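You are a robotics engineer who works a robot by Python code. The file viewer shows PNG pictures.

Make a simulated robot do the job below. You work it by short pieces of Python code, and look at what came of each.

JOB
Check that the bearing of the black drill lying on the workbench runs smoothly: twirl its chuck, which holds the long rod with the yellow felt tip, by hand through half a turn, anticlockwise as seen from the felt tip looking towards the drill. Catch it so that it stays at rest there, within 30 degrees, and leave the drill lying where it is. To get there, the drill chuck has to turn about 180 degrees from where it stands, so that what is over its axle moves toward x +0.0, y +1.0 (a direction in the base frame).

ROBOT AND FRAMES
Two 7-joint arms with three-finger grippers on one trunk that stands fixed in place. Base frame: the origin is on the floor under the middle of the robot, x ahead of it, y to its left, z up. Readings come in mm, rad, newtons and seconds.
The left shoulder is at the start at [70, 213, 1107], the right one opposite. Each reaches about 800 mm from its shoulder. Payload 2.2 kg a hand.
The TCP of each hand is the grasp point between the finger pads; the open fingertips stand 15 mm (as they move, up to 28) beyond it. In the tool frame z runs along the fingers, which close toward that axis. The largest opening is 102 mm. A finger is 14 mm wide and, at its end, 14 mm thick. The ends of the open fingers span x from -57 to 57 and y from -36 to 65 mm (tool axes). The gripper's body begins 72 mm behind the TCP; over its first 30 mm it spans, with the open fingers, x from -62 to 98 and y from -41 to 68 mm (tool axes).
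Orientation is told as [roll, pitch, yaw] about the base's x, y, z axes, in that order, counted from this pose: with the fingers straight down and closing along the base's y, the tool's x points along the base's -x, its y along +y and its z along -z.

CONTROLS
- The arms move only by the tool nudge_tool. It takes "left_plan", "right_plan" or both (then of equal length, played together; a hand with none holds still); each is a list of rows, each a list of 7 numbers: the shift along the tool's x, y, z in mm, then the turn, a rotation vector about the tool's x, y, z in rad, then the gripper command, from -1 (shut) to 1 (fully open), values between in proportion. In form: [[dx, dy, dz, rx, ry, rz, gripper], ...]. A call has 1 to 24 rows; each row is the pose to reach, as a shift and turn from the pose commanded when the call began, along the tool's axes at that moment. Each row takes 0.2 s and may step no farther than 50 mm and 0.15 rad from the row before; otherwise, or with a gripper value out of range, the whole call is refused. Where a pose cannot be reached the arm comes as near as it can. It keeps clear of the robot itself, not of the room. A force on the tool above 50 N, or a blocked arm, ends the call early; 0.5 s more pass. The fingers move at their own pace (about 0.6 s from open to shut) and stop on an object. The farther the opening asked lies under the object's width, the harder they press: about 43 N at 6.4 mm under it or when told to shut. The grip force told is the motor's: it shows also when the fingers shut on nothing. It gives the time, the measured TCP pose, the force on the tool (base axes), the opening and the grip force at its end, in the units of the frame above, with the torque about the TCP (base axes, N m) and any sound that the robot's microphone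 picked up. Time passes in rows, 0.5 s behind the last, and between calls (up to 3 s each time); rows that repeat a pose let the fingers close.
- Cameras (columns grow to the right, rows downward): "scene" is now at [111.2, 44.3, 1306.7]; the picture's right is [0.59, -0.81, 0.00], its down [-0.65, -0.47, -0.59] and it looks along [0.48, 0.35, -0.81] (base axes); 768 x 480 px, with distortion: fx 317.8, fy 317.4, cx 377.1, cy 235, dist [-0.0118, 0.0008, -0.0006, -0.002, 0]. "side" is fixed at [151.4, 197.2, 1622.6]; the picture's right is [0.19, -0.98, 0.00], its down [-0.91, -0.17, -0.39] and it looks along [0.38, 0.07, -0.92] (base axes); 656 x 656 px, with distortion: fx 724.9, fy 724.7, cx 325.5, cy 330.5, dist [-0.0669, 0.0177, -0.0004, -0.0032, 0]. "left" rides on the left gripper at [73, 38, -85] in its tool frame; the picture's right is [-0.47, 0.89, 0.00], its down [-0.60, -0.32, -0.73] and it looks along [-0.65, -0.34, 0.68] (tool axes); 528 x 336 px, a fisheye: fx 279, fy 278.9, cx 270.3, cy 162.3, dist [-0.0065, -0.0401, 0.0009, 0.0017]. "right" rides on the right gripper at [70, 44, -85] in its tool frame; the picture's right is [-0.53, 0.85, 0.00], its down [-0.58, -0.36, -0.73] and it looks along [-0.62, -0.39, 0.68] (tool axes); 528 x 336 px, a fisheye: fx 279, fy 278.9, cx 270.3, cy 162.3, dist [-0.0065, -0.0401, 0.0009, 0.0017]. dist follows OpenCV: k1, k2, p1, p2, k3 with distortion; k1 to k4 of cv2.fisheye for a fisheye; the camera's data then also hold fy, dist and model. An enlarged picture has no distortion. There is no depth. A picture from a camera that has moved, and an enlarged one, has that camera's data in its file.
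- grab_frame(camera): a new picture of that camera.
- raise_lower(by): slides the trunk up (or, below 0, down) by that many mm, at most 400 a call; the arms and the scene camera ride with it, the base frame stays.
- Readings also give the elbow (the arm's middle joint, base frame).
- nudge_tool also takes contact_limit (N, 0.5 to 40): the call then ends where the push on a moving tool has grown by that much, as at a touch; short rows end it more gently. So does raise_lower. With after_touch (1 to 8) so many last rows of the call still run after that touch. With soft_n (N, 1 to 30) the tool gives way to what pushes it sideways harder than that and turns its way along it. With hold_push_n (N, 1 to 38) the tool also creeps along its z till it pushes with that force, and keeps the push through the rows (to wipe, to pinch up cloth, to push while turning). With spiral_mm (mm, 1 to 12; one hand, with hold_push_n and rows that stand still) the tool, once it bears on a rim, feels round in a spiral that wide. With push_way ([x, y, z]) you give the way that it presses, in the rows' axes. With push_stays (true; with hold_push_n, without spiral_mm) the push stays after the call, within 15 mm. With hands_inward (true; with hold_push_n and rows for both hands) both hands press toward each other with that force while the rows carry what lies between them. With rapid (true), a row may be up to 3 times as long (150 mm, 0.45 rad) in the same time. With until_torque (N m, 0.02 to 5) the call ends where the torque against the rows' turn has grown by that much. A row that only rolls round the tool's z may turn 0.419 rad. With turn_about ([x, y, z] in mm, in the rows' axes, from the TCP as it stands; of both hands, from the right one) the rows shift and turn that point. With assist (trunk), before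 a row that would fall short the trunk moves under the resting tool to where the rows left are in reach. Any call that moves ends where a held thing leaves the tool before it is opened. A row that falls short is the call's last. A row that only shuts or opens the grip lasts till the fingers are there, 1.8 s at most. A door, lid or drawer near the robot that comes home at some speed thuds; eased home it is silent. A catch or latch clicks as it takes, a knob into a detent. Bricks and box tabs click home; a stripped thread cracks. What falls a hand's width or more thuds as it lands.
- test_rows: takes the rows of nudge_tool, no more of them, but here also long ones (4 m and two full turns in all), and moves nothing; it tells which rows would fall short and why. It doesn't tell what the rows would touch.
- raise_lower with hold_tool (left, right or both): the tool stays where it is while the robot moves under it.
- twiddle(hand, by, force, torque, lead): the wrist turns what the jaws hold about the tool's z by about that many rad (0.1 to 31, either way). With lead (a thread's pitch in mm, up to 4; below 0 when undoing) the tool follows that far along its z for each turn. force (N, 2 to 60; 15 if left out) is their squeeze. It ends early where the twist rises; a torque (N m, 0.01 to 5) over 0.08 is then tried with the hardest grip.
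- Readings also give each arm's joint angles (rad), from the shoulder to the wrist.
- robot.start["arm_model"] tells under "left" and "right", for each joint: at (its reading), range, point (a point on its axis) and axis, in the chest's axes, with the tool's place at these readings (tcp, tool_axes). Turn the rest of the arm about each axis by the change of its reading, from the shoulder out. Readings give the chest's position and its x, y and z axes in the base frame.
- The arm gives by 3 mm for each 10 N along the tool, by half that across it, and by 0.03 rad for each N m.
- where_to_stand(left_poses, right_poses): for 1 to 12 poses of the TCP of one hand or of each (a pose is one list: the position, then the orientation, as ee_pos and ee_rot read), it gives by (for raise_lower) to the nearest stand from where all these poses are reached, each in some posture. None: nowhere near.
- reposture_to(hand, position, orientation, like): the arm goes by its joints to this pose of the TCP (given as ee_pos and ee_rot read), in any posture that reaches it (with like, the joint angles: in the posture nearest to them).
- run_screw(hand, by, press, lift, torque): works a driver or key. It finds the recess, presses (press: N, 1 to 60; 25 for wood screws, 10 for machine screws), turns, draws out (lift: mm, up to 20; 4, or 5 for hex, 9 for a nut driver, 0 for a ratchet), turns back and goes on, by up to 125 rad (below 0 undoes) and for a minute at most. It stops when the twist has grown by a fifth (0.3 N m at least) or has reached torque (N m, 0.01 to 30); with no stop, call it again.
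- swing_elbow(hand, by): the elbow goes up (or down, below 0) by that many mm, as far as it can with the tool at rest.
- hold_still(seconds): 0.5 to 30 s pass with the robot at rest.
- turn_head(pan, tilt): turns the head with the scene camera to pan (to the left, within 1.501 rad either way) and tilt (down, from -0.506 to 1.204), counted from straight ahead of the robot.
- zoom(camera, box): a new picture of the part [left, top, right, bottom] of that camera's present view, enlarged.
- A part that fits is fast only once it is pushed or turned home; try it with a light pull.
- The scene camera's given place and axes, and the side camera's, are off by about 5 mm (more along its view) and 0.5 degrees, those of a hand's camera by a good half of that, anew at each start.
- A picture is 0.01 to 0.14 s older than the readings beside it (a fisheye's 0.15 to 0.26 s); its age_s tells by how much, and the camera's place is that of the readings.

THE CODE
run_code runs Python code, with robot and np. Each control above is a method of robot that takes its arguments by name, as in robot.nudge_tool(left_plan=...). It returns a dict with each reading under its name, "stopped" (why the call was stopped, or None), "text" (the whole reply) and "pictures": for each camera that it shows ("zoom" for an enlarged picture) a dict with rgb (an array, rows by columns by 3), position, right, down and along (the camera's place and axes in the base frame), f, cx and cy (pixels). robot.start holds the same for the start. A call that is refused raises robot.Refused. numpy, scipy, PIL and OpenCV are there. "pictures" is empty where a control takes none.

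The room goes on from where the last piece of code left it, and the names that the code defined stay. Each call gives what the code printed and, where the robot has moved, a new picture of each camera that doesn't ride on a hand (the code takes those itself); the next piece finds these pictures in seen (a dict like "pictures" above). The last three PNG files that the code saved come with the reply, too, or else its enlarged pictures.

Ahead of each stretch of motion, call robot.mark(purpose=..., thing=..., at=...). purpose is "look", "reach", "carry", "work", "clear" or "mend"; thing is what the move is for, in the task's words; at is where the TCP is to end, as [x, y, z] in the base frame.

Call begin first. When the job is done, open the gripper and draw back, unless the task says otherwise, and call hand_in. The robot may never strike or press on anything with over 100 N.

Request:
begin()

```text
The code runs in /workdir/runs/start0.
clock: 0.0
left_ee_pos: [270.5, 394.8, 1010.5]
left_ee_rot: [0.001, 0.0, 0.0]
left_contact_force: [-1.2, 0.6, 0.8]
left_moment: [0.0, -0.01, 0.0]
left_opening: 99.7
left_gripper_force: 0.1
left_joint angles: [0.578, 2.189, -0.459, 2.278, 2.091, -1.396, 0.347]
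left_elbow: [1.1, 468.5, 1259.1]
right_ee_pos: [515.3, 36.3, 1020.0]
right_ee_rot: [0.002, 0.0, 0.0]
right_contact_force: [0.3, 0.3, -0.1]
right_moment: [-0.03, 0.02, -0.02]
right_opening: 99.8
right_gripper_force: 0.1
right_joint angles: [1.737, 0.016, -1.372, 1.089, -1.515, 1.824, -2.046]
right_elbow: [366.0, -191.6, 1160.6]
trunk travel left (down, up): [-645.0, 295.0]
chest position: [0.9, -0.9, 1106.5]
chest axes: [[1.0, 0.0, 0.0], [0.0, 1.0, 0.0], [0.0, 0.0, 1.0]]
head pan, tilt: [0.627, 0.935]
at 0 s; pictures: scene, side
```

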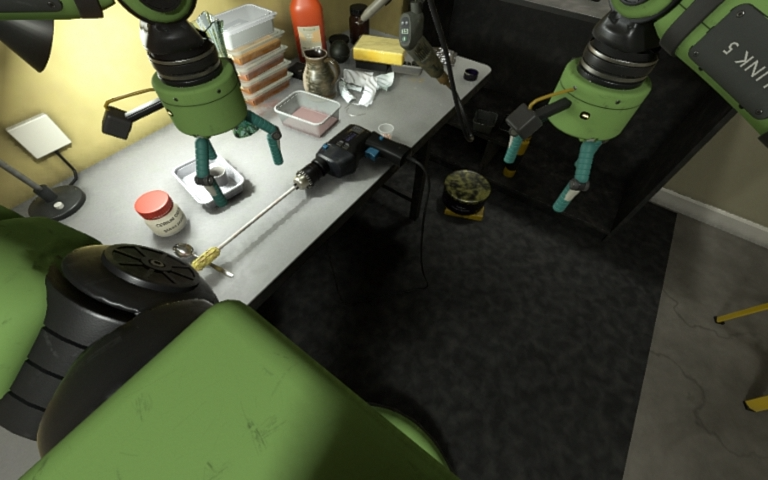

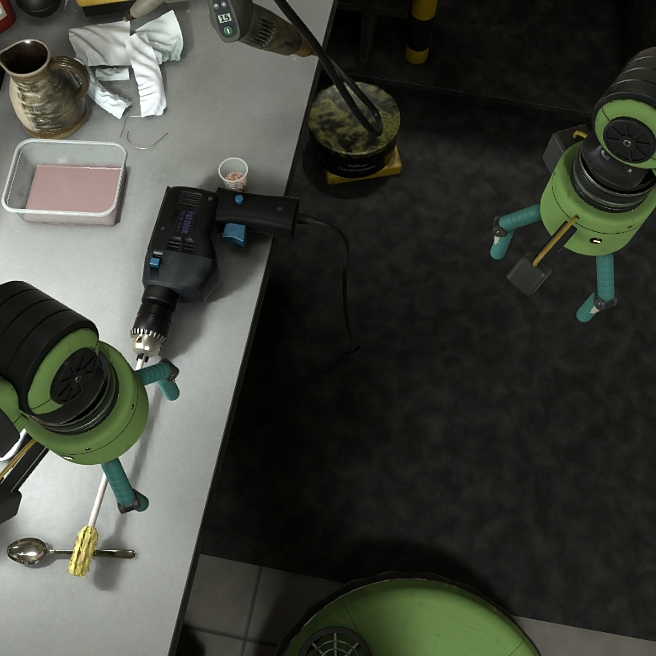

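```python
import cv2, json
from PIL import Image
print(robot.start.keys())
print(robot.start['arm_model'])
def save(p,name):
    Image.fromarray(p['rgb']).save(name)
P0=robot.start['pictures']
for k,p in P0.items():
    print(k,{a:b for a,b in p.items() if a!='rgb'})
z1=robot.zoom(camera='side',box=[90,270,210,390]); save(z1['pictures']['zoom'],'z1.png')
z2=robot.zoom(camera='scene',box=[270,140,350,210]); save(z2['pictures']['zoom'],'z2.png')
l=robot.grab_frame(camera='left'); save(l['pictures']['left'],'l.png')
for p in (z1['pictures']['zoom'],z2['pictures']['zoom'],l['pictures']['left']):
    print(p['rgb'].shape,{a:b for a,b in p.items() if a!='rgb'})
```

```text
dict_keys(['stopped', 'text', 'clock', 'left_ee_pos', 'left_ee_rot', 'left_contact_force', 'left_moment', 'left_opening', 'left_gripper_force', 'left_joint angles', 'left_elbow', 'right_ee_pos', 'right_ee_rot', 'right_contact_force', 'right_moment', 'right_opening', 'right_gripper_force', 'right_joint angles', 'right_elbow', 'trunk travel left (down, up)', 'chest position', 'chest axes', 'head pan, tilt', 'pictures', 'arm_model'])
{'left': {'at': [0.57753, 2.18794, -0.45885, 2.27765, 2.0916, -1.39714, 0.34662], 'range': [[-1.15192, 2.96706], [-0.40143, 2.56563], [-2.56563, 2.56563], [0.03491, 2.51327], [-2.86234, 2.86234], [-2.00713, 2.00713], [-3.00197, 3.00197]], 'point': [[70.0, 146.2, 0.0], [70.0, 213.3, 0.0], [41.4, 287.1, 43.9], [2.0, 466.6, 151.6], [95.3, 459.4, 150.3], [270.7, 396.0, 117.6], [270.7, 396.0, 62.6]], 'axis': [[0.0, -1.0, 0.0], [0.8379, 0.0, 0.5459], [0.3159, -0.8155, -0.4849], [0.0281, 0.5188, -0.8544], [-0.9263, 0.3348, 0.1728], [-0.3399, -0.9405, 0.0001], [0.0, 0.0001, 1.0]], 'slides': [False, False, False, False, False, False, False], 'tcp': [270.7, 396.0, -95.9], 'tool_axes': [[-1.0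, 0.0001, 0.0], [0.0001, 1.0, -0.0001], [0.0, -0.0001, -1.0]]}, 'right': {'at': [1.73643, 0.01571, -1.37218, 1.08874, -1.51442, 1.82457, -2.04483], 'range': [[-1.15192, 2.96706], [-0.40143, 2.56563], [-2.56563, 2.56563], [0.03491, 2.51327], [-2.86234, 2.86234], [-2.00713, 2.00713], [-3.00197, 3.00197]], 'point': [[70.0, -146.2, 0.0], [70.0, -213.3, 0.0], [159.3, -214.7, 14.9], [367.0, -189.9, 55.4], [431.7, -126.6, 79.3], [515.3, 36.4, 126.8], [515.3, 36.4, 71.8]], 'axis': [[0.0, -1.0, 0.0], [0.1648, 0.0, -0.9863], [0.9862, -0.0158, 0.1648], [-0.1646, -0.1973, 0.9664], [0.4419, 0.8612, 0.2511], [-0.8897, 0.4565, -0.0001], [0.0001, -0.0001, -1.0]], 'slides': [False, False, False, False, False, False, False], 'tcp': [515.3, 36.4, -86.7], 'tool_axes': [[-1.0, 0.0, -0.0001], [0.0, 1.0, -0.0001], [0.0001, -0.0001, -1.0]]}}
scene {'position': array([ 111.2,   44.3, 1306.7]), 'right': array([ 0.5864, -0.81  ,  0.    ]), 'down': array([-0.6522, -0.4721, -0.5931]), 'along': array([ 0.4805,  0.3478, -0.8051]), 'f': 317.8, 'cx': 377.1, 'cy': 235.0, 'fy': 317.4, 'dist': array([-0.0118,  0.0008, -0.0006, -0.002 ,  0.    ]), 'model': 'radial', 'age_s': 0.126}
right {'position': array([ 444.3,   80.1, 1105.7]), 'right': array([5.342e-01, 8.454e-01, 6.000e-04]), 'down': array([ 0.5761, -0.3645,  0.7316]), 'along': array([ 0.6187, -0.3905, -0.6817]), 'f': 279.0, 'cx': 270.3, 'cy': 162.3, 'fy': 278.9, 'dist': array([-0.0065, -0.0401,  0.0009,  0.0017]), 'model': 'fisheye', 'age_s': 0.187}
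left {'position': array([ 198.3,  434.5, 1097.5]), 'right': array([ 4.643e-01,  8.857e-01, -2.000e-04]), 'down': array([ 0.6038, -0.3164,  0.7316]), 'along': array([ 0.6479, -0.3398, -0.6816]), 'f': 279.0, 'cx': 270.3, 'cy': 162.3, 'fy': 278.9, 'dist': array([-0.0065, -0.0401,  0.0009,  0.0017]), 'model': 'fisheye', 'age_s': 0.171}
side {'position': array([ 151.4,  197.2, 1622.6]), 'right': array([ 0.1874, -0.9823,  0.    ]), 'down': array([-0.9058, -0.1728, -0.3869]), 'along': array([ 0.38  ,  0.0725, -0.9221]), 'f': 724.9, 'cx': 325.5, 'cy': 330.5, 'fy': 724.7, 'dist': array([-0.0669,  0.0177, -0.0004, -0.0032,  0.    ]), 'model': 'radial', 'age_s': 0.129}
(656, 656, 3) {'position': array([ 151.4,  197.2, 1622.6]), 'right': array([ 0.1874, -0.9823,  0.    ]), 'down': array([-0.9058, -0.1728, -0.3869]), 'along': array([ 0.38  ,  0.0725, -0.9221]), 'f': 3929.5, 'cx': 1282.1, 'cy': 330.4, 'age_s': 0.129}
(480, 768, 3) {'position': array([ 111.2,   44.3, 1306.7]), 'right': array([ 0.5864, -0.81  ,  0.    ]), 'down': array([-0.6522, -0.4721, -0.5931]), 'along': array([ 0.4805,  0.3478, -0.8051]), 'f': 2174.4, 'cx': 842.7, 'cy': 650.9, 'age_s': 0.126}
(336, 528, 3) {'position': array([ 198.3,  434.5, 1097.5]), 'right': array([ 4.643e-01,  8.857e-01, -2.000e-04]), 'down': array([ 0.6038, -0.3164,  0.7316]), 'along': array([ 0.6479, -0.3398, -0.6816]), 'f': 279.0, 'cx': 270.3, 'cy': 162.3, 'fy': 278.9, 'dist': array([-0.0065, -0.0401,  0.0009,  0.0017]), 'model': 'fisheye', 'age_s': 0.171}
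at 0 s; pictures: z1.png, z2.png, l.png
```

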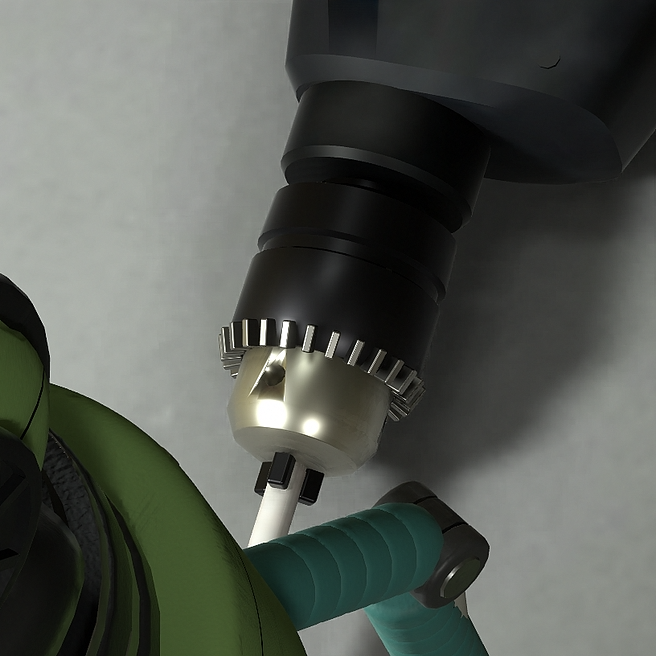

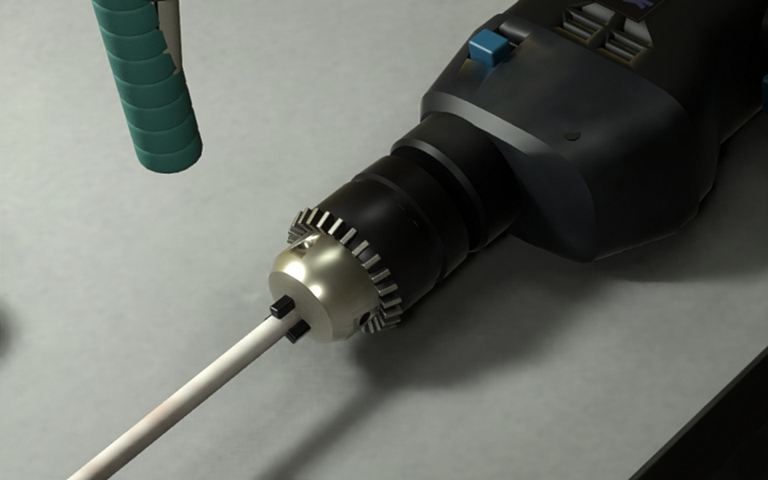

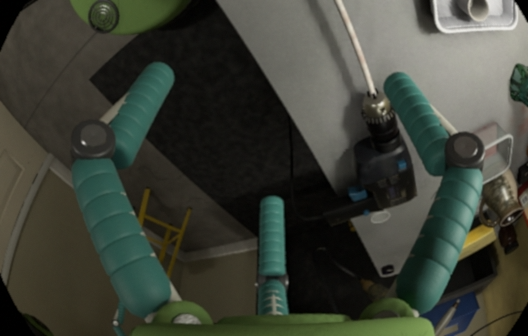

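```python
Z={}
def zoom(cam,box,name):
    p=robot.zoom(camera=cam,box=box)['pictures']['zoom']; Z[name]=p; save(p,name+'.png'); return p
Z['z1']=z1['pictures']['zoom'];Z['z2']=z2['pictures']['zoom']
zoom('side',[40,500,140,600],'s_tip0')
zoom('scene',[180,235,240,280],'c_tip0')
zoom('left',[330,60,430,160],'l_ch0')
for n in ('s_tip0','c_tip0','l_ch0'): print(Z[n]['rgb'].shape,{a:b for a,b in Z[n].items() if a!='rgb'})
```

```text
(656, 656, 3) {'position': array([ 151.4,  197.2, 1622.6]), 'right': array([ 0.1874, -0.9823,  0.    ]), 'down': array([-0.9058, -0.1728, -0.3869]), 'along': array([ 0.38  ,  0.0725, -0.9221]), 'f': 4594.5, 'cx': 1836.2, 'cy': -1082.0, 'age_s': 0.129}
(480, 768, 3) {'position': array([ 111.2,   44.3, 1306.7]), 'right': array([ 0.5864, -0.81  ,  0.    ]), 'down': array([-0.6522, -0.4721, -0.5931]), 'along': array([ 0.4805,  0.3478, -0.8051]), 'f': 3371.9, 'cx': 2157.3, 'cy': -0.1, 'age_s': 0.126}
(528, 528, 3) {'position': array([ 198.3,  434.5, 1097.5]), 'right': array([ 4.643e-01,  8.857e-01, -2.000e-04]), 'down': array([ 0.6038, -0.3164,  0.7316]), 'along': array([ 0.6479, -0.3398, -0.6816]), 'f': 1112.2, 'cx': -242.0, 'cy': 515.1, 'age_s': 0.171}
at 0 s; pictures: s_tip0.png, c_tip0.png, l_ch0.png
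```

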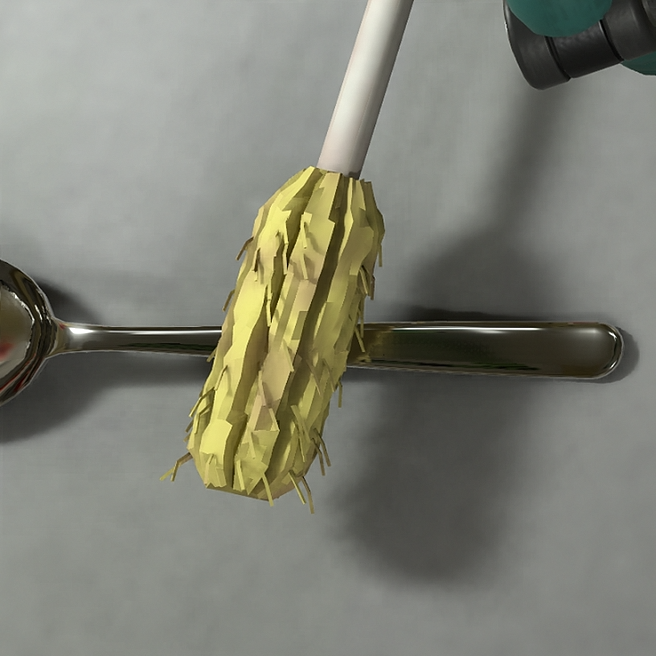

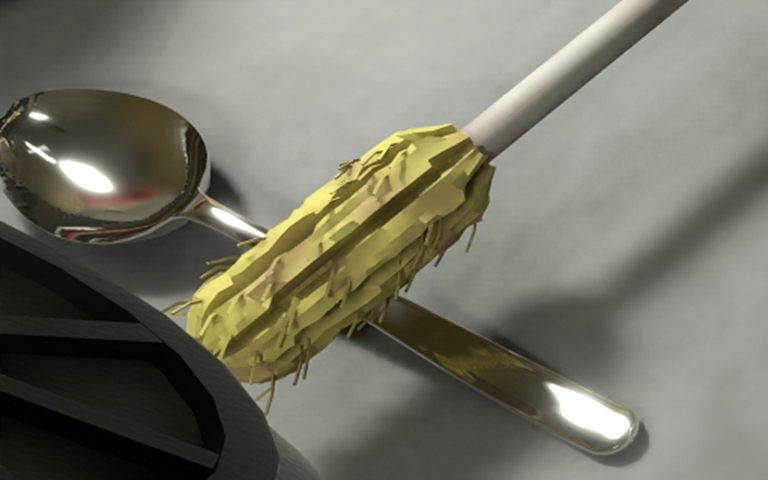

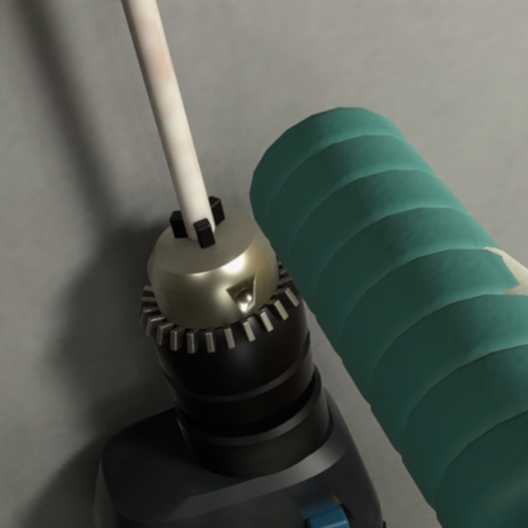

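```python
def ray(p,u,v):
    if 'dist' in p:
        K=np.array([[p['f'],0,p['cx']],[0,p.get('fy',p['f']),p['cy']],[0,0,1.]])
        pt=np.array([[[u,v]]],float)
        if p['model']=='fisheye': n=cv2.fisheye.undistortPoints(pt,K,np.array(p['dist'],float))[0,0]
        else: n=cv2.undistortPoints(pt,K,np.array(p['dist'],float))[0,0]
    else: n=[(u-p['cx'])/p['f'],(v-p['cy'])/p['f']]
    d=n[0]*p['right']+n[1]*p['down']+p['along']
    return np.array(p['position'],float),d/np.linalg.norm(d)
def proj(p,X):
    X=np.atleast_2d(X)-p['position']
    c=np.stack([X@p['right'],X@p['down'],X@p['along']],1)
    if 'dist' in p:
        K=np.array([[p['f'],0,p['cx']],[0,p.get('fy',p['f']),p['cy']],[0,0,1.]])
        if p['model']=='fisheye': return cv2.fisheye.projectPoints(c[None],np.zeros(3),np.zeros(3),K,np.array(p['dist'],float))[0].reshape(-1,2)
        return cv2.projectPoints(c,np.zeros(3),np.zeros(3),K,np.array(p['dist'],float))[0].reshape(-1,2)
    return c[:,:2]/c[:,2:]*p['f']+[p['cx'],p['cy']]
def tri(*obs):
    A=np.zeros((3,3));b=np.zeros(3);R=[]
    for p,u,v in obs:
        o,d=ray(p,u,v);M=np.eye(3)-np.outer(d,d);A+=M;b+=M@o;R.append((o,M))
    X=np.linalg.solve(A,b)
    return X.round(1),[round(float(np.linalg.norm(M@(X-o))),1) for o,M in R]
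def onz(p,u,v,z):
    o,d=ray(p,u,v);return (o+d*(z-o[2])/d[2]).round(1)
print('hole',tri((Z['z1'],273,374),(Z['z2'],307,241),(Z['l_ch0'],245,299)))
print('jaw top front',tri((Z['z1'],279,474),(Z['z2'],275,305),(Z['l_ch0'],204,228)))
print('face centre',tri((Z['z1'],294,452),(Z['z2'],300,307),(Z['l_ch0'],202,238)))
print('rod/felt',tri((Z['s_tip0'],339,172),(Z['c_tip0'],475,146)))
print('spoon end',tri((Z['s_tip0'],623,351),(Z['c_tip0'],634,441)))
print('blue', tri((P0['side'],155,262),(Z['z2'],489,42)))
```

```text
hole (array([419.4, 467.7, 846.7]), [1.5, 3.1, 1.7])
jaw top front (array([399.9, 463.6, 837.1]), [2.4, 3.4, 1.1])
face centre (array([407.9, 463.5, 830.1]), [2.0, 3.3, 1.4])
rod/felt (array([204.9, 464.3, 829.1]), [1.9, 1.9])
spoon end (array([187.4, 416.2, 802.7]), [1.8, 1.8])
blue (array([515. , 476.1, 854.7]), [2.3, 2.3])
at 0 s; pictures: none, as the robot has not moved
```

```python
def circ(x,r,y=463.5,z=830.,n=72):
    a=np.linspace(0,2*np.pi,n+1);return np.stack([np.full_like(a,x),y+r*np.sin(a),z+r*np.cos(a)],1)
def overlay(p,curves,name,off=(0,0),gain=1.0):
    im=(255*(p['rgb']/255.)**gain).astype(np.uint8).copy()
    for i,c in enumerate(curves):
        uv=proj(p,c)+off
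        cv2.polylines(im,[np.round(uv*8).astype(np.int32)],False,[(255,0,0),(0,255,0),(0,128,255),(255,255,0),(255,0,255)][i%5],1,cv2.LINE_AA,3)
    Image.fromarray(im).save(name)
fc=np.array([407.9,463.5,830.1])
cs=[circ(407.9,14),circ(413,17.5),circ(426,22.5),circ(432,22.5),circ(452,21.5),circ(469,21),circ(476,21.5),circ(495,21.5)]
for n,uv in (('z1',(294,452)),('z2',(300,307)),('l_ch0',(202,238))):
    off=np.array(uv)-proj(Z[n],fc)[0];print(off)
    overlay(Z[n],cs,'o_'+n+'.png',off,0.6)
```

```text
[ 1.84681497 -9.44148867]
[-7.03011156  7.91541523]
[-0.06397294  5.27166098]
at 0 s; pictures: o_z1.png, o_z2.png, o_l_ch0.png
```

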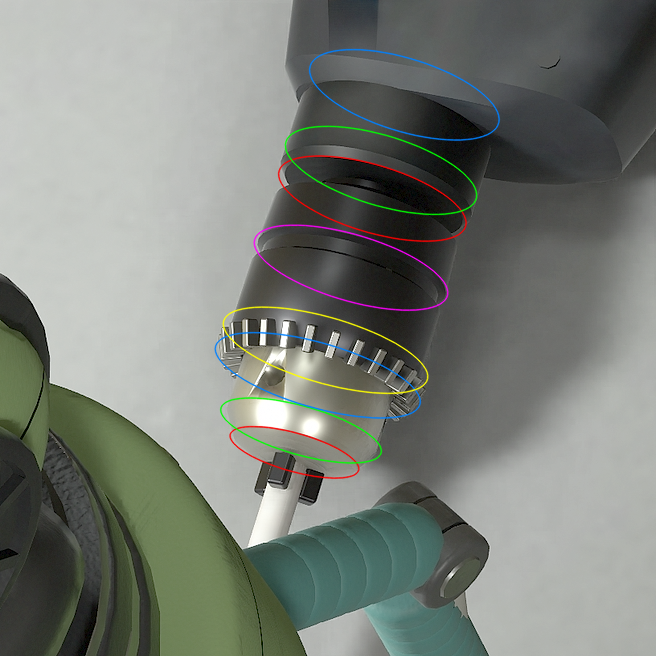

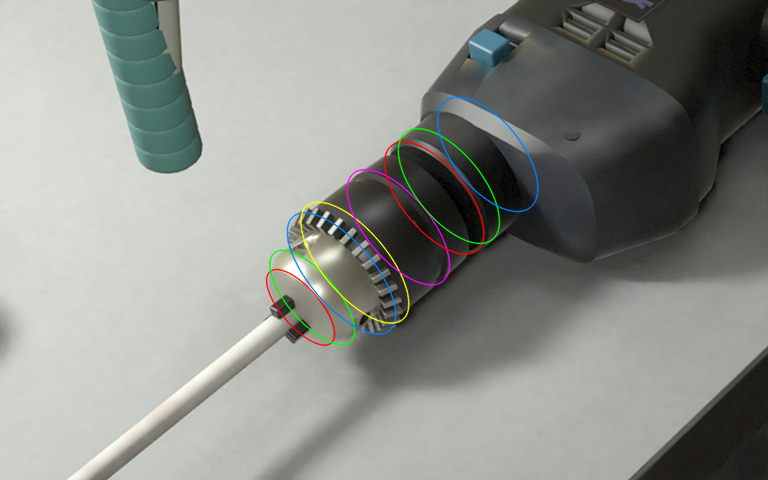

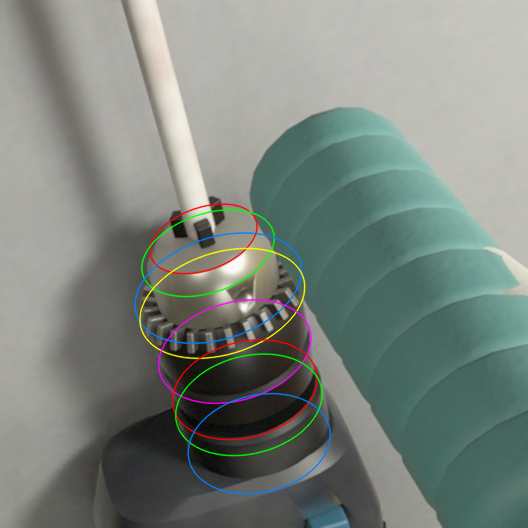

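```python
from scipy.spatial.transform import Rotation as Rot
R0=np.diag([-1.,1,-1])
def Rof(rpy): return Rot.from_euler('xyz',rpy).as_matrix()@R0
S=robot.start
Rt=Rof(S['left_ee_rot']);pt=np.array(S['left_ee_pos'])
L0=l['pictures']['left']
def onplane(p,u,v,az):
    o,d=ray(p,u,v);o=Rt.T@(o-pt);d=Rt.T@d
    e=np.array([np.cos(az),np.sin(az),0]);n=np.array([-e[1],e[0],0])
    X=o-d*(o@n)/(d@n);return round(X@e,1),round(X[2],1)
for nm,uv in dict(tip=(397,84),tipend=(391,73),knuckle=(456,153),base=(420,295)).items(): print(90,nm,onplane(L0,*uv,np.radians(90)))
for nm,uv in dict(tip=(160,75),tipend=(166,64),knuckle=(103,145),base=(143,300)).items(): print(330,nm,onplane(L0,*uv,np.radians(330)))
zoom('scene',[170,90,310,220],'c_hand')
zoom('scene',[480,110,620,220],'c_rhand')
zoom('left',[340,40,520,220],'l_f')
print(onz(P0['side'],273,240,797),onz(P0['side'],185,580,797))
```

```text
90 tip (np.float64(61.3), np.float64(7.8))
90 tipend (np.float64(61.8), np.float64(16.8))
90 knuckle (np.float64(67.3), np.float64(-35.3))
90 base (np.float64(43.3), np.float64(-73.3))
330 tip (np.float64(53.7), np.float64(13.8))
330 tipend (np.float64(54.1), np.float64(23.7))
330 knuckle (np.float64(59.0), np.float64(-32.4))
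330 base (np.float64(34.5), np.float64(-73.1))
[604.6 353.3 797. ] [173.8 356.7 797. ]
at 0 s; pictures: c_hand.png, c_rhand.png, l_f.png
```

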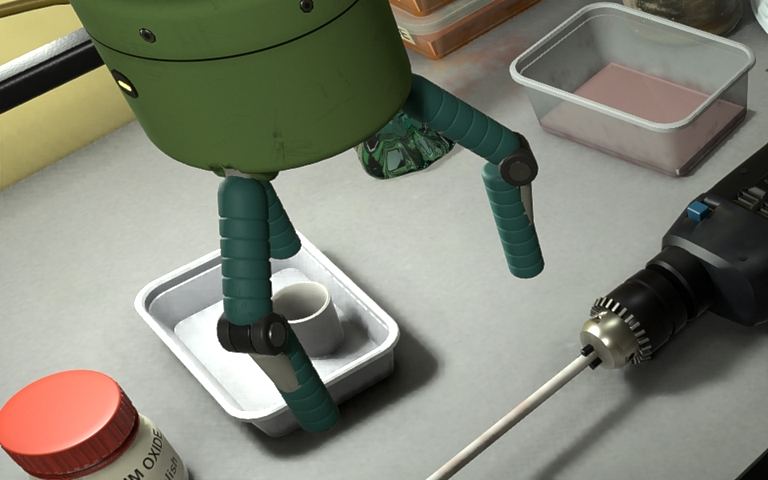

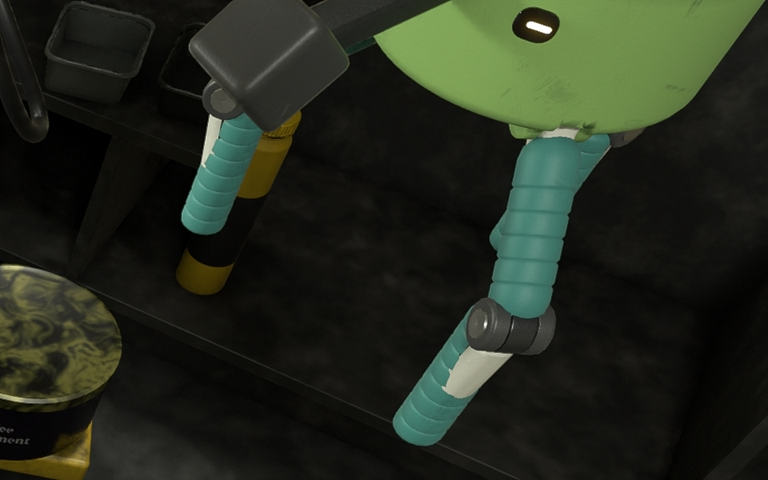

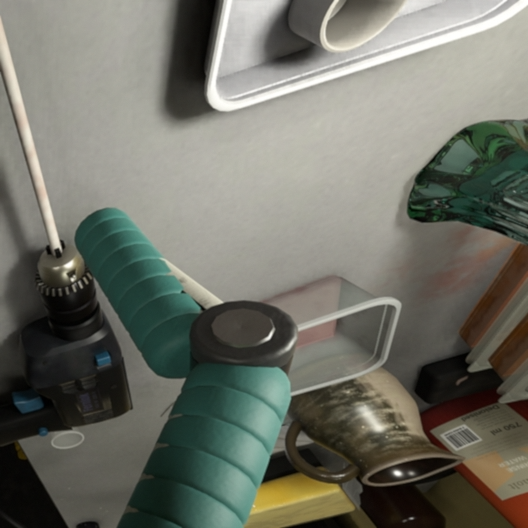

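```python
print('tray corners',[onz(Z['c_hand'],u,v,820) for u,v in ((255,425),(398,322),(137,300))])
AX=np.array([440.,463.5,830.]);RC=21.3;RT=4.
TILT=np.radians(35)
RW=Rof([np.pi/2-TILT,0,0])
Cr=np.array([-49.5,-35.6+RT,15-RT])
def nrm(phi): return np.array([0,np.sin(phi),np.cos(phi)])
def tcp_at(phi,gap=0,s=0): return AX+(RC+RT+gap)*nrm(phi)-RW@Cr+s*RW[:,2]
def rows_to(p0,Ra,poses,g=1):
    return [[*map(float,Ra.T@(p-p0)),*map(float,Rot.from_matrix(Ra.T@R).as_rotvec()),g] for p,R in poses]
PH0=np.radians(-38)
pre=tcp_at(PH0,18);print(pre,tcp_at(PH0),tcp_at(TILT),tcp_at(TILT,0,36))
rv=Rot.from_matrix(Rt.T@RW).as_rotvec()
N=12
ss=[(1-np.cos(np.pi*(i+1)/N))/2 for i in range(N)]
poses=[(pt+(pre-pt)*s+np.array([0,-6,14])*np.sin(np.pi*s),Rt@Rot.from_rotvec(rv*s).as_matrix()) for s in ss]
rows=rows_to(pt,Rt,poses)
more=rows_to(pt,Rt,[(tcp_at(PH0),RW),(tcp_at(0),RW),(tcp_at(TILT),RW),(tcp_at(TILT,0,36),RW),(tcp_at(TILT,30,36),RW),(tcp_at(TILT,70,-20),RW)])
print(robot.test_rows(left_plan=rows+more)['text'])
```

```text
tray corners [array([256.6, 584.5, 820. ]), array([357.9, 584.8, 820. ]), array([277.6, 728.5, 820. ])]
[390.5        445.95620102 896.31541103] [390.5        457.03810758 882.13121747] [390.5        487.12582674 882.91909212] [390.5        516.61530034 862.27034041]
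every row is in reach
at 0 s; pictures: scene, side
```

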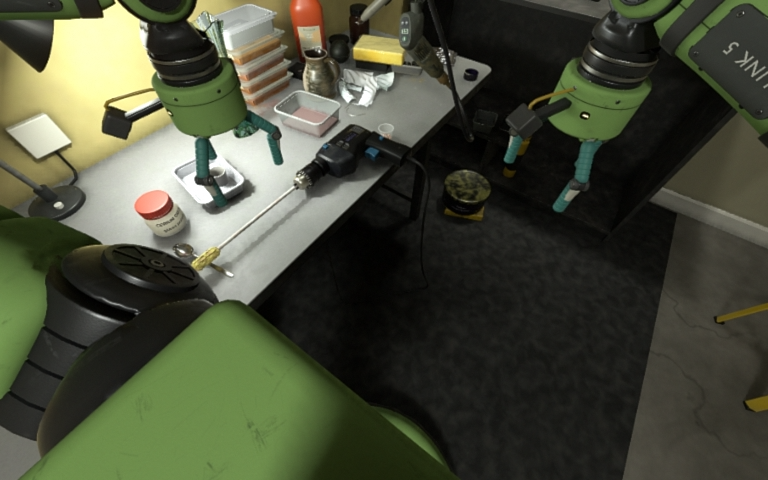

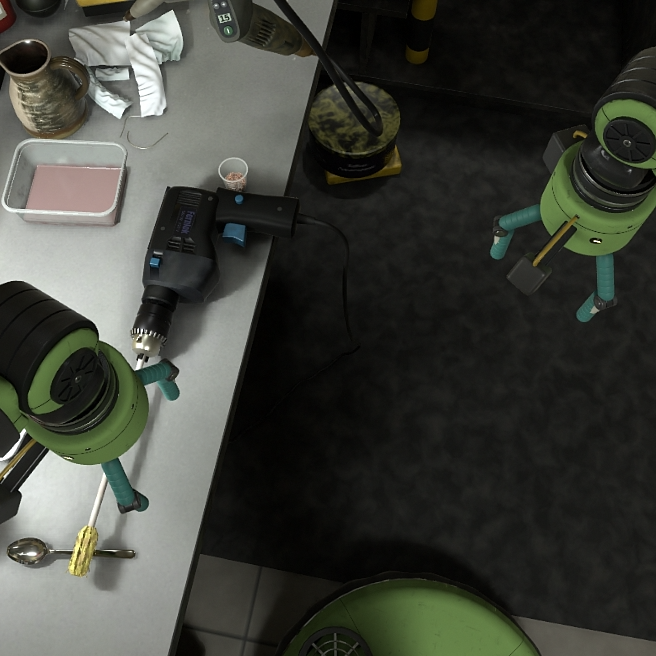

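```python
zoom('side',[120,170,320,370],'s_drill0')
robot.mark(purpose='reach',thing='drill chuck',at=[float(v) for v in tcp_at(PH0)])
r=robot.nudge_tool(left_plan=rows);print(r['text'])
L1=robot.grab_frame(camera='left')['pictures']['left'];save(L1,'l1.png')
u,v=proj(L1,[425,460,838])[0];print(u,v)
zoom('left',[int(u-70),int(v-70),int(u+70),int(v+70)],'l_ch1')
zoom('scene',[270,140,350,210],'c_ch1')
```

```text
clock: 3.0
left_ee_pos: [391.3, 446.8, 897.5]
left_ee_rot: [0.956, -0.004, 0.003]
left_contact_force: [0.0, 0.5, -0.1]
left_moment: [-0.01, 0.0, 0.02]
left_opening: 99.7
left_gripper_force: 0.0
left_joint angles: [-0.899, 2.395, 0.328, 2.103, 1.234, -1.585, 1.203]
left_elbow: [263.8, 410.9, 1228.0]
right_ee_pos: [515.3, 36.3, 1020.0]
right_ee_rot: [0.002, 0.0, 0.0]
right_contact_force: [0.0, -0.4, 0.8]
right_moment: [0.03, 0.01, 0.03]
right_opening: 99.8
right_gripper_force: 0.1
right_joint angles: [1.737, 0.016, -1.372, 1.089, -1.515, 1.824, -2.044]
right_elbow: [366.0, -191.6, 1160.6]
left joints allow a turn about the tool's z of: [4.189, -1.92]
trunk travel left (down, up): [-645.0, 295.0]
chest position: [0.9, -0.9, 1106.9]
chest axes: [[1.0, 0.0, 0.0], [0.0, 1.0, 0.0], [0.0, 0.0, 1.0]]
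head pan, tilt: [0.627, 0.935]
236.35968284096938 153.78215550432284
at 3 s; pictures: scene, side, l1.png, l_ch1.png, c_ch1.png
```

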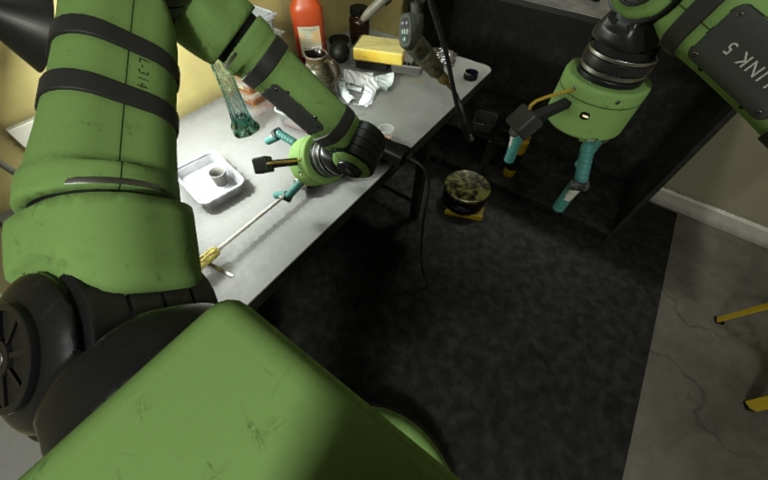

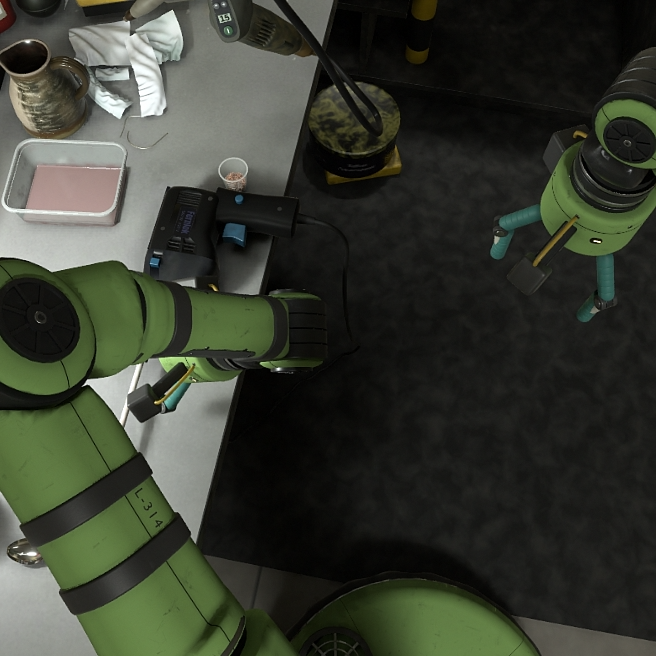

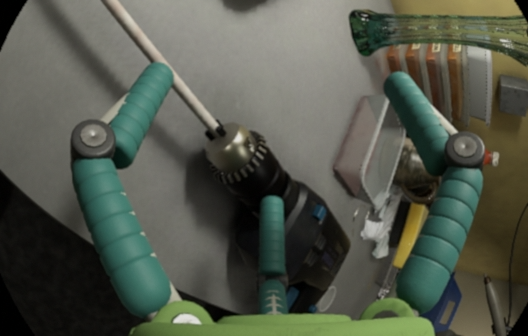

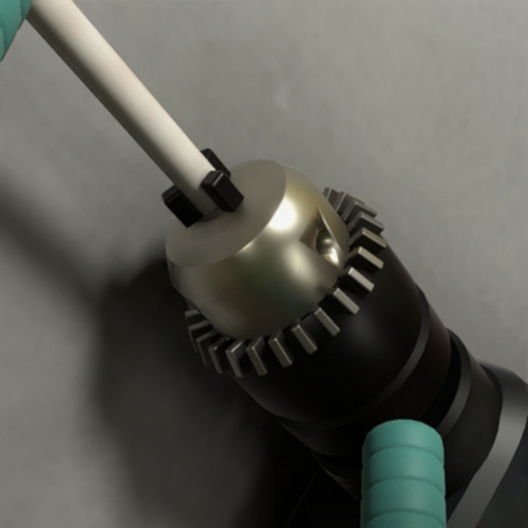

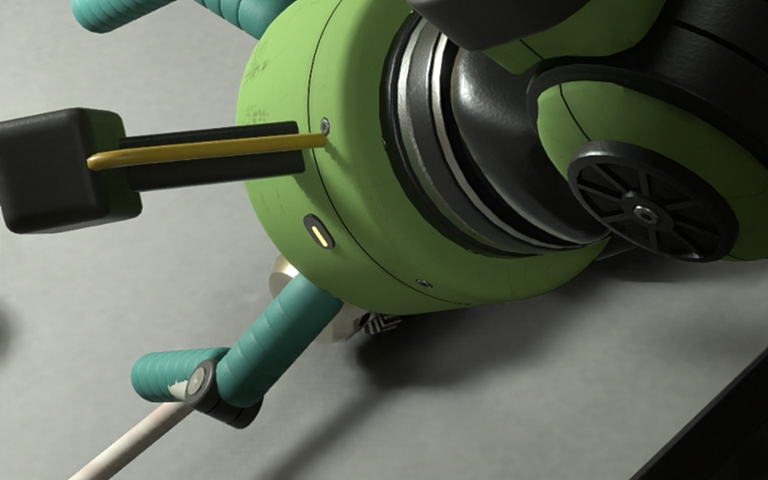

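```python
print('hole',tri((Z['z1'],273,374),(Z['z2'],307,241),(Z['l_ch0'],245,299),(Z['l_ch1'],327,247)), tri((Z['l_ch0'],245,299),(Z['l_ch1'],327,247)))
print('jaw',tri((Z['z1'],278,482),(Z['z2'],275,310),(Z['l_ch0'],202,225),(Z['l_ch1'],213,180)), tri((Z['l_ch0'],202,225),(Z['l_ch1'],213,180)))
print('face',tri((Z['z1'],294,452),(Z['z2'],300,307),(Z['l_ch0'],204,242),(Z['l_ch1'],226,212)),tri((Z['l_ch0'],204,242),(Z['l_ch1'],226,212)))
def fing(p,R,az,zs=(15,0,-15,-30),rf=57):
    a=np.linspace(0,2*np.pi,37);c=rf*np.array([np.cos(az),np.sin(az)])
    return [p+np.stack([c[0]+7*np.cos(a),c[1]+7*np.sin(a),np.full_like(a,z)],1)@R.T for z in zs]
p1=np.array(r['left_ee_pos']);R1=Rof(r['left_ee_rot'])
print('cam in tool',R1.T@(L1['position']-p1),Rt.T@(L0['position']-pt))
cs=[circ(407.9,13),circ(423,22.3),circ(429,22.3),circ(447,21.3),circ(464,20.5),circ(470,21.5)]
zoom('left',[150,100,370,320],'l_w1')
overlay(Z['l_w1'],cs+fing(p1,R1,np.radians(210)),'o1.png',gain=.7)
zoom('left',[60,40,210,190],'l_fa');zoom('left',[360,50,510,200],'l_fb')
overlay(Z['l_fa'],fing(p1,R1,np.radians(330)),'o2.png',gain=.7)
overlay(Z['l_fb'],fing(p1,R1,np.radians(90)),'o3.png',gain=.7)
overlay(Z['l_w1'],cs+fing(p1,R1,np.radians(210)),'o1.png',gain=.7)
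```

```text
hole (array([419.7, 466.8, 848.2]), [0.7, 4.1, 1.0, 3.2]) (array([426.7, 468.6, 842.5]), [0.9, 0.9])
jaw (array([399.6, 462.9, 836.8]), [1.0, 4.2, 0.6, 2.8]) (array([404.7, 464.1, 832.1]), [0.7, 0.7])
face (array([408.6, 462.8, 831.9]), [0.9, 4.7, 1.0, 3.0]) (array([414. , 463.9, 827.5]), [0.6, 0.6])
cam in tool [ 72.71228828  40.20655312 -85.90120033] [ 72.2         39.78698014 -86.96025651]
at 3 s; pictures: o2.png, o3.png, o1.png
```

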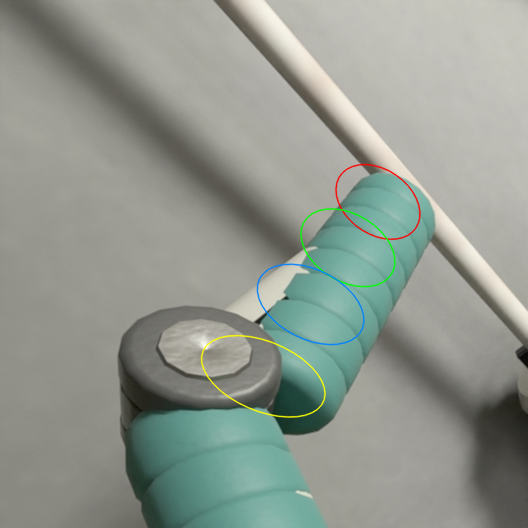

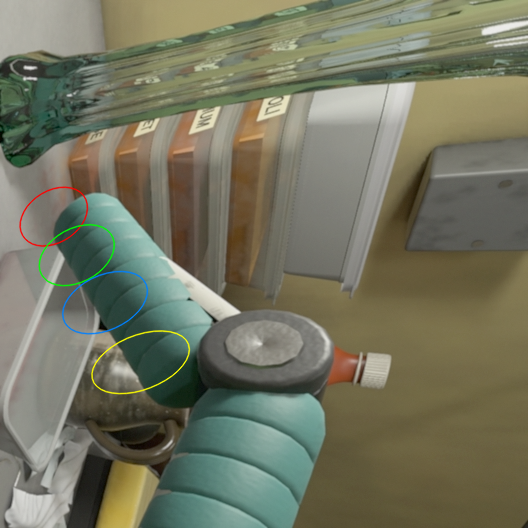

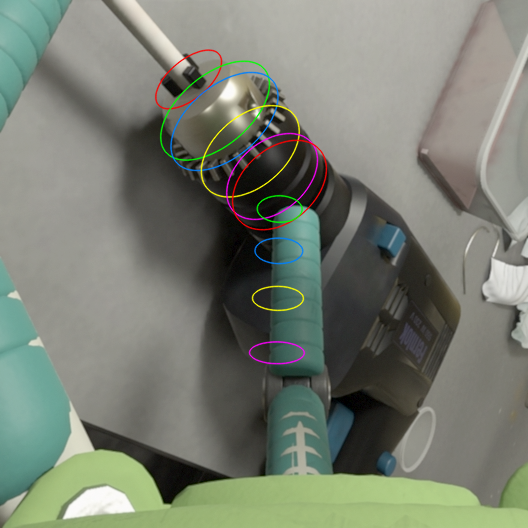

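```python
from scipy.optimize import least_squares
def teal(p):
    a=cv2.GaussianBlur(p['rgb'],(0,0),1).astype(float)
    return ((a[...,1]-a[...,0])>0.14*a[...,1])&(a[...,2]>a[...,0])&(a[...,1]>25)
def edge(p,boxes):
    m=teal(p).astype(np.uint8);m=cv2.morphologyEx(m,cv2.MORPH_OPEN,np.ones((5,5)))
    cs,_=cv2.findContours(m,cv2.RETR_EXTERNAL,cv2.CHAIN_APPROX_NONE)
    P=np.concatenate([c[:,0] for c in cs if len(c)>200])[::6]
    k=np.zeros(len(P),bool)
    for a,b,c,d in boxes:k|=(P[:,0]>a)&(P[:,0]<c)&(P[:,1]>b)&(P[:,1]<d)
    return P[k]
E={'l_fa':(330,edge(Z['l_fa'],[(315,160,450,385)])),'l_fb':(90,edge(Z['l_fb'],[(45,188,158,385)])),'l_w1':(210,edge(Z['l_w1'],[(262,198,335,355)]))}
ims=[]
for n,(az,P) in E.items():
    im=Z[n]['rgb'].copy()
    for q in P: cv2.circle(im,tuple(map(int,q)),1,(255,0,0),-1)
    ims.append(im)
Image.fromarray(np.hstack(ims)).save('edges.png')
# nominal hand camera in tool frame
cT=R1.T@(L1['position']-p1); cR=R1.T@np.stack([L1['right'],L1['down'],L1['along']],1)
def handcam(p,pp,RR,x):
    q=dict(p);M=RR@Rot.from_rotvec(x[3:6]).as_matrix()@cR
    q['position']=pp+RR@(cT+x[:3]);q['right'],q['down'],q['along']=M.T;return q
def fixcam(p,x):
    q=dict(p);M=Rot.from_rotvec(x[3:6]).as_matrix()
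    q['position']=p['position']+x[:3]
    for k in('right','down','along'):q[k]=M@p[k]
    return q
ts=np.linspace(60,220,641)
def fres(x,rf,rad,rt,zt):
    out=[]
    for n,(az,P) in E.items():
        q=handcam(Z[n],np.zeros(3),np.eye(3),x)
        D=np.outer((P[:,0]-q['cx'])/q['f'],q['right'])+np.outer((P[:,1]-q['cy'])/q['f'],q['down'])+q['along'];D/=np.linalg.norm(D,axis=1)[:,None]
        X=q['position']+D[:,None]*ts[None,:,None]
        rr=np.hypot(X[...,0]-rf*np.cos(np.radians(az)),X[...,1]-rf*np.sin(np.radians(az)))-(rad-rt);zz=X[...,2]-(zt-rt)
        sd=np.hypot(np.maximum(rr,0),np.maximum(zz,0))+np.minimum(np.maximum(rr,zz),0)-rt
        out.append(sd.min(1))
    return np.concatenate(out)
obs={'hole':dict(z1=(273,374),z2=(307,241),l_ch0=(245,299),l_ch1=(327,247)),
'jaw':dict(z1=(278,482),z2=(275,310),l_ch0=(202,225),l_ch1=(213,180)),
'face':dict(z1=(294,452),z2=(300,307),l_ch0=(204,242),l_ch1=(226,212)),
'blue':dict(z2=(489,42),l_w1=(395,240),side=(155,262))}
Z['side']=P0['side']
def cams(x):
    return dict(z1=fixcam(Z['z1'],x[6:12]),side=fixcam(Z['side'],x[6:12]),z2=fixcam(Z['z2'],x[12:18]),c_ch1=fixcam(Z['c_ch1'],x[12:18]),c_hand=fixcam(Z['c_hand'],x[12:18]),l_ch0=handcam(Z['l_ch0'],pt,Rt,x),l_ch1=handcam(Z['l_ch1'],p1,R1,x),l_w1=handcam(Z['l_w1'],p1,R1,x))
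def tipc(p,R,az,rf,z): return p+R@np.array([rf*np.cos(np.radians(az)),rf*np.sin(np.radians(az)),z])
def res(x):
    C=cams(x);o=[fres(x,*x[18:22])/0.6,x[:3]/3,x[3:6]/0.006,x[6:9]/5,x[9:12]/.009,x[12:15]/5,x[15:18]/.009,(x[18:22]-[57,7,3,15.5])/[.7,.3,2,.7]]
    def rr(n,uv,X,s):
        oo,d=ray(C[n],*uv);return np.cross(d,X-oo)/s
    for i,(k,v) in enumerate(obs.items()):
        for n,uv in v.items(): o.append(rr(n,uv,x[22+3*i:25+3*i],1.5 if k=='blue' else .8))
    o.append(rr('z2',(169,147),tipc(pt,Rt,210,x[18],x[21]-1.5),1))
    o.append(rr('c_hand',(317,413),tipc(pt,Rt,330,x[18],x[21]-1.5),1))
    o.append(rr('c_ch1',(148,377),tipc(p1,R1,330,x[18],x[21]-1.5),1))
    o.append(rr('side',(173,394),tipc(pt,Rt,210,x[18],x[21]-1.5),1.5))
    return np.concatenate(o)
x0=np.r_[np.zeros(18),57,7,3,15.5,420,467,848,400,463,837,408,463,831,515,476,855]
sol=least_squares(res,x0,loss='soft_l1',x_scale=np.r_[[1,1,1,.003,.003,.003]*3,np.ones(16)]);XC=sol.x
np.set_printoptions(suppress=True,precision=3)
print(XC[:6],XC[6:12],XC[12:18],XC[18:22],XC[22:].reshape(-1,3),sep='\n');print(np.std(fres(XC,*XC[18:22])),res(XC)[-57:].round(1))
```

```text
[ 1.128 -4.8    0.258 -0.001  0.001  0.004]
[-1.094 -1.215 -0.32  -0.004 -0.    -0.   ]
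[-1.591 -3.451 -4.61  -0.001 -0.013 -0.   ]
[57.608  6.816  5.999 14.677]
[[420.499 463.124 844.86 ]
 [399.963 459.    834.072]
 [409.119 458.977 828.902]
 [513.981 469.642 857.969]]
0.28713406518865925 [-0.2 -0.3 -0.2  0.1  0.1  0.1 -0.  -0.3 -0.1  0.1  0.5  0.3  0.1  0.2
  0.1 -0.2  0.1 -0.1  0.2 -0.6  0.  -0.2  0.2 -0.  -0.2 -0.  -0.1  0.3
 -0.3 -0.1  0.2 -0.   0.2 -0.3  0.4 -0.  -0.1  0.1  0.  -0.2 -0.  -0.4
  0.4  0.   0.2 -0.1  0.1  0.1 -0.6  0.5  0.3  0.3 -0.5 -0.3  0.   0.3
  0.1]
at 3 s; pictures: edges.png
```

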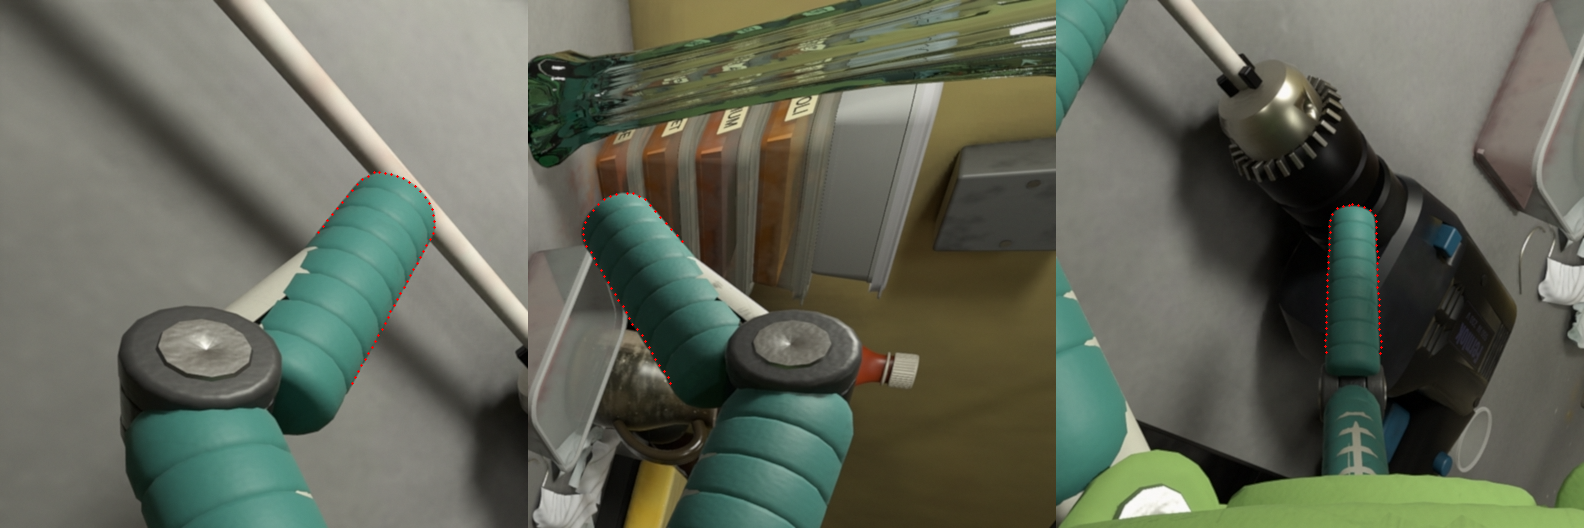

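```python
C=cams(XC)
AY,AZ=459.0,828.8
def model(th=0,ay=None,az=None):
    ay=AY if ay is None else ay; az=AZ if az is None else az
    cs=[circ(x,r_,ay,az) for x,r_ in ((409,12.5),(424,22),(448,21.3),(465,20.5),(471,21.5))]
    for k in range(3):
        a=np.radians(th+120*k)
        cs.append(np.array([[400,ay,az],[400,ay,az]+7.5*nrm(a),[409,ay,az]+7.5*nrm(a)]))
        b=a+np.radians(14.5);t=np.linspace(0,2*np.pi,20)
        cs.append(np.array([[420.5+2*np.cos(u),ay,az]+16.5*nrm(b+2*np.sin(u)/16.5) for u in t]))
    cs.append(np.array([[330,ay,az],[409,ay,az]]))
    return cs
overlay(C['l_ch1'],model()+fing(p1,R1,np.radians(210),zs=(11,0),rf=57.6),'o1.png',gain=.6)
overlay(C['z1'],model(),'o2.png',gain=.6)
overlay(C['z2'],model(),'o3.png',gain=.6)
print(tri((fixcam(Z['s_tip0'],XC[6:12]),339,172),(fixcam(Z['c_tip0'],XC[12:18]),475,146)))
```

```text
(array([206.6, 459.5, 826.8]), [0.7, 0.7])
at 3 s; pictures: o1.png, o2.png, o3.png
```

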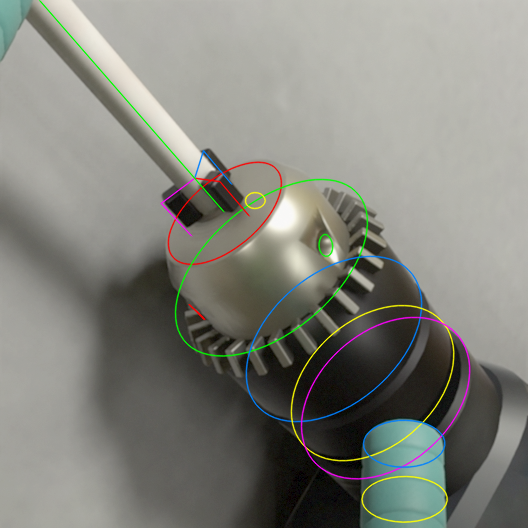

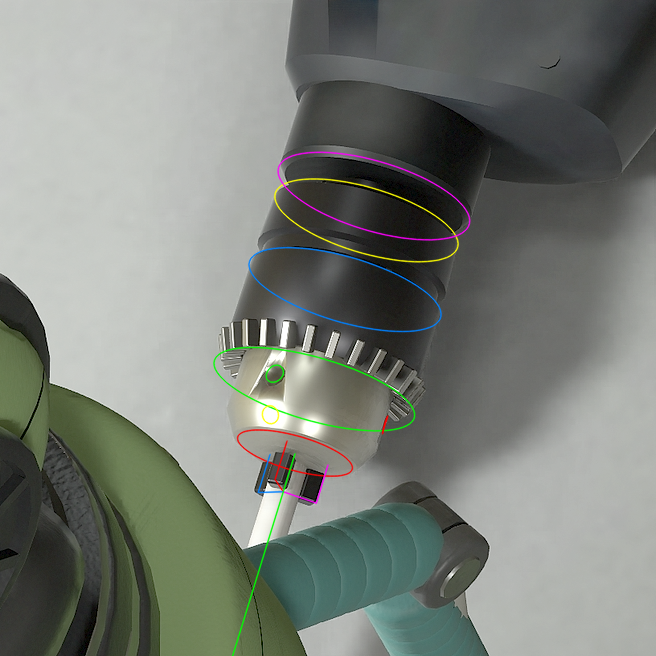

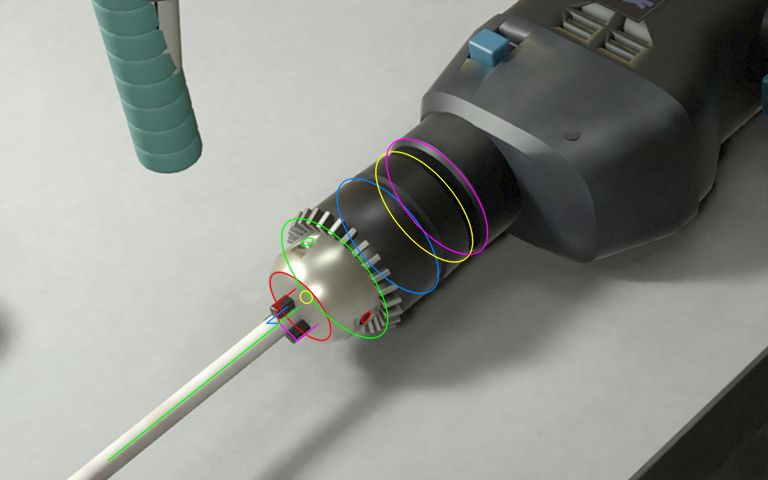

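```python
AX=np.array([441.,459.,828.9]);RT=6.5;Cr=np.array([-49.9,-35.8+RT,15-RT]);PH0=np.radians(-45)
a=tcp_at(PH0,3)
poses=[(p1+(a-p1)*s+np.array([0,-1.5,0])*np.sin(np.pi*s),R1) for s in (.15,.4,.65,.83,.94,1)]+[(tcp_at(PH0,g),R1) for g in np.arange(2.4,-2.6,-.6)]
robot.mark(purpose='reach',thing='drill chuck',at=[float(v) for v in tcp_at(PH0)])
r=robot.nudge_tool(left_plan=rows_to(p1,R1,poses),contact_limit=2)
def state(r):
    p=np.array(r['left_ee_pos']);R=Rof(r['left_ee_rot']);c=p+R@Cr-AX
    print(r['stopped'],r['clock'],p,r['left_ee_rot'],'F',r['left_contact_force'],r['left_moment'],r['left_opening'])
    print('dx',c[0].round(1),'phi',np.degrees(np.arctan2(c[1],c[2])).round(1),'gap',(np.hypot(c[1],c[2])-RC-RT).round(1),'s',(c@R[:,2]).round(1),'sidegap',(c@R[:,1]-RC-RT).round(1))
    return p,R
def look(name,p,R,th):
    L=handcam(L1,p,R,XC);u,v=proj(L,[422,459,834])[0]
    zoom('left',[int(u-70),int(v-70),int(u+70),int(v+70)],name)
    q=handcam(Z[name],p,R,XC);overlay(q,model(th),'o_'+name+'.png',gain=.6);return q
p2,R2=state(r);print(r['text'][:300]);q2=look('l2',p2,R2,0)
```

```text
stopped in row 15 (left hand): the force on the tool changed by as much as was asked; the commanded pose now lies on the row's line, as far along as the tool got 6.8 [389.3 449.9 876.6] [0.954, -0.004, 0.003] F [-0.2, 0.0, 0.2] [0.02, 0.02, -0.03] 99.7
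dx -1.7 phi -44.8 gap -0.9 s -26.5 sidegap -23.2
clock: 6.8
left_ee_pos: [389.3, 449.9, 876.6]
left_ee_rot: [0.954, -0.004, 0.003]
left_contact_force: [-0.2, 0.0, 0.2]
left_moment: [0.02, 0.02, -0.03]
left_opening: 99.7
left_gripper_force: 0.1
left_joint angles: [-0.965, 2.396, 0.321, 2.08, 1.197, -1.557, 1.239]
left_elbow: [274.6, 412.2, 1214.1]
at 7 s; pictures: scene, side, l2.png, o_l2.png
```

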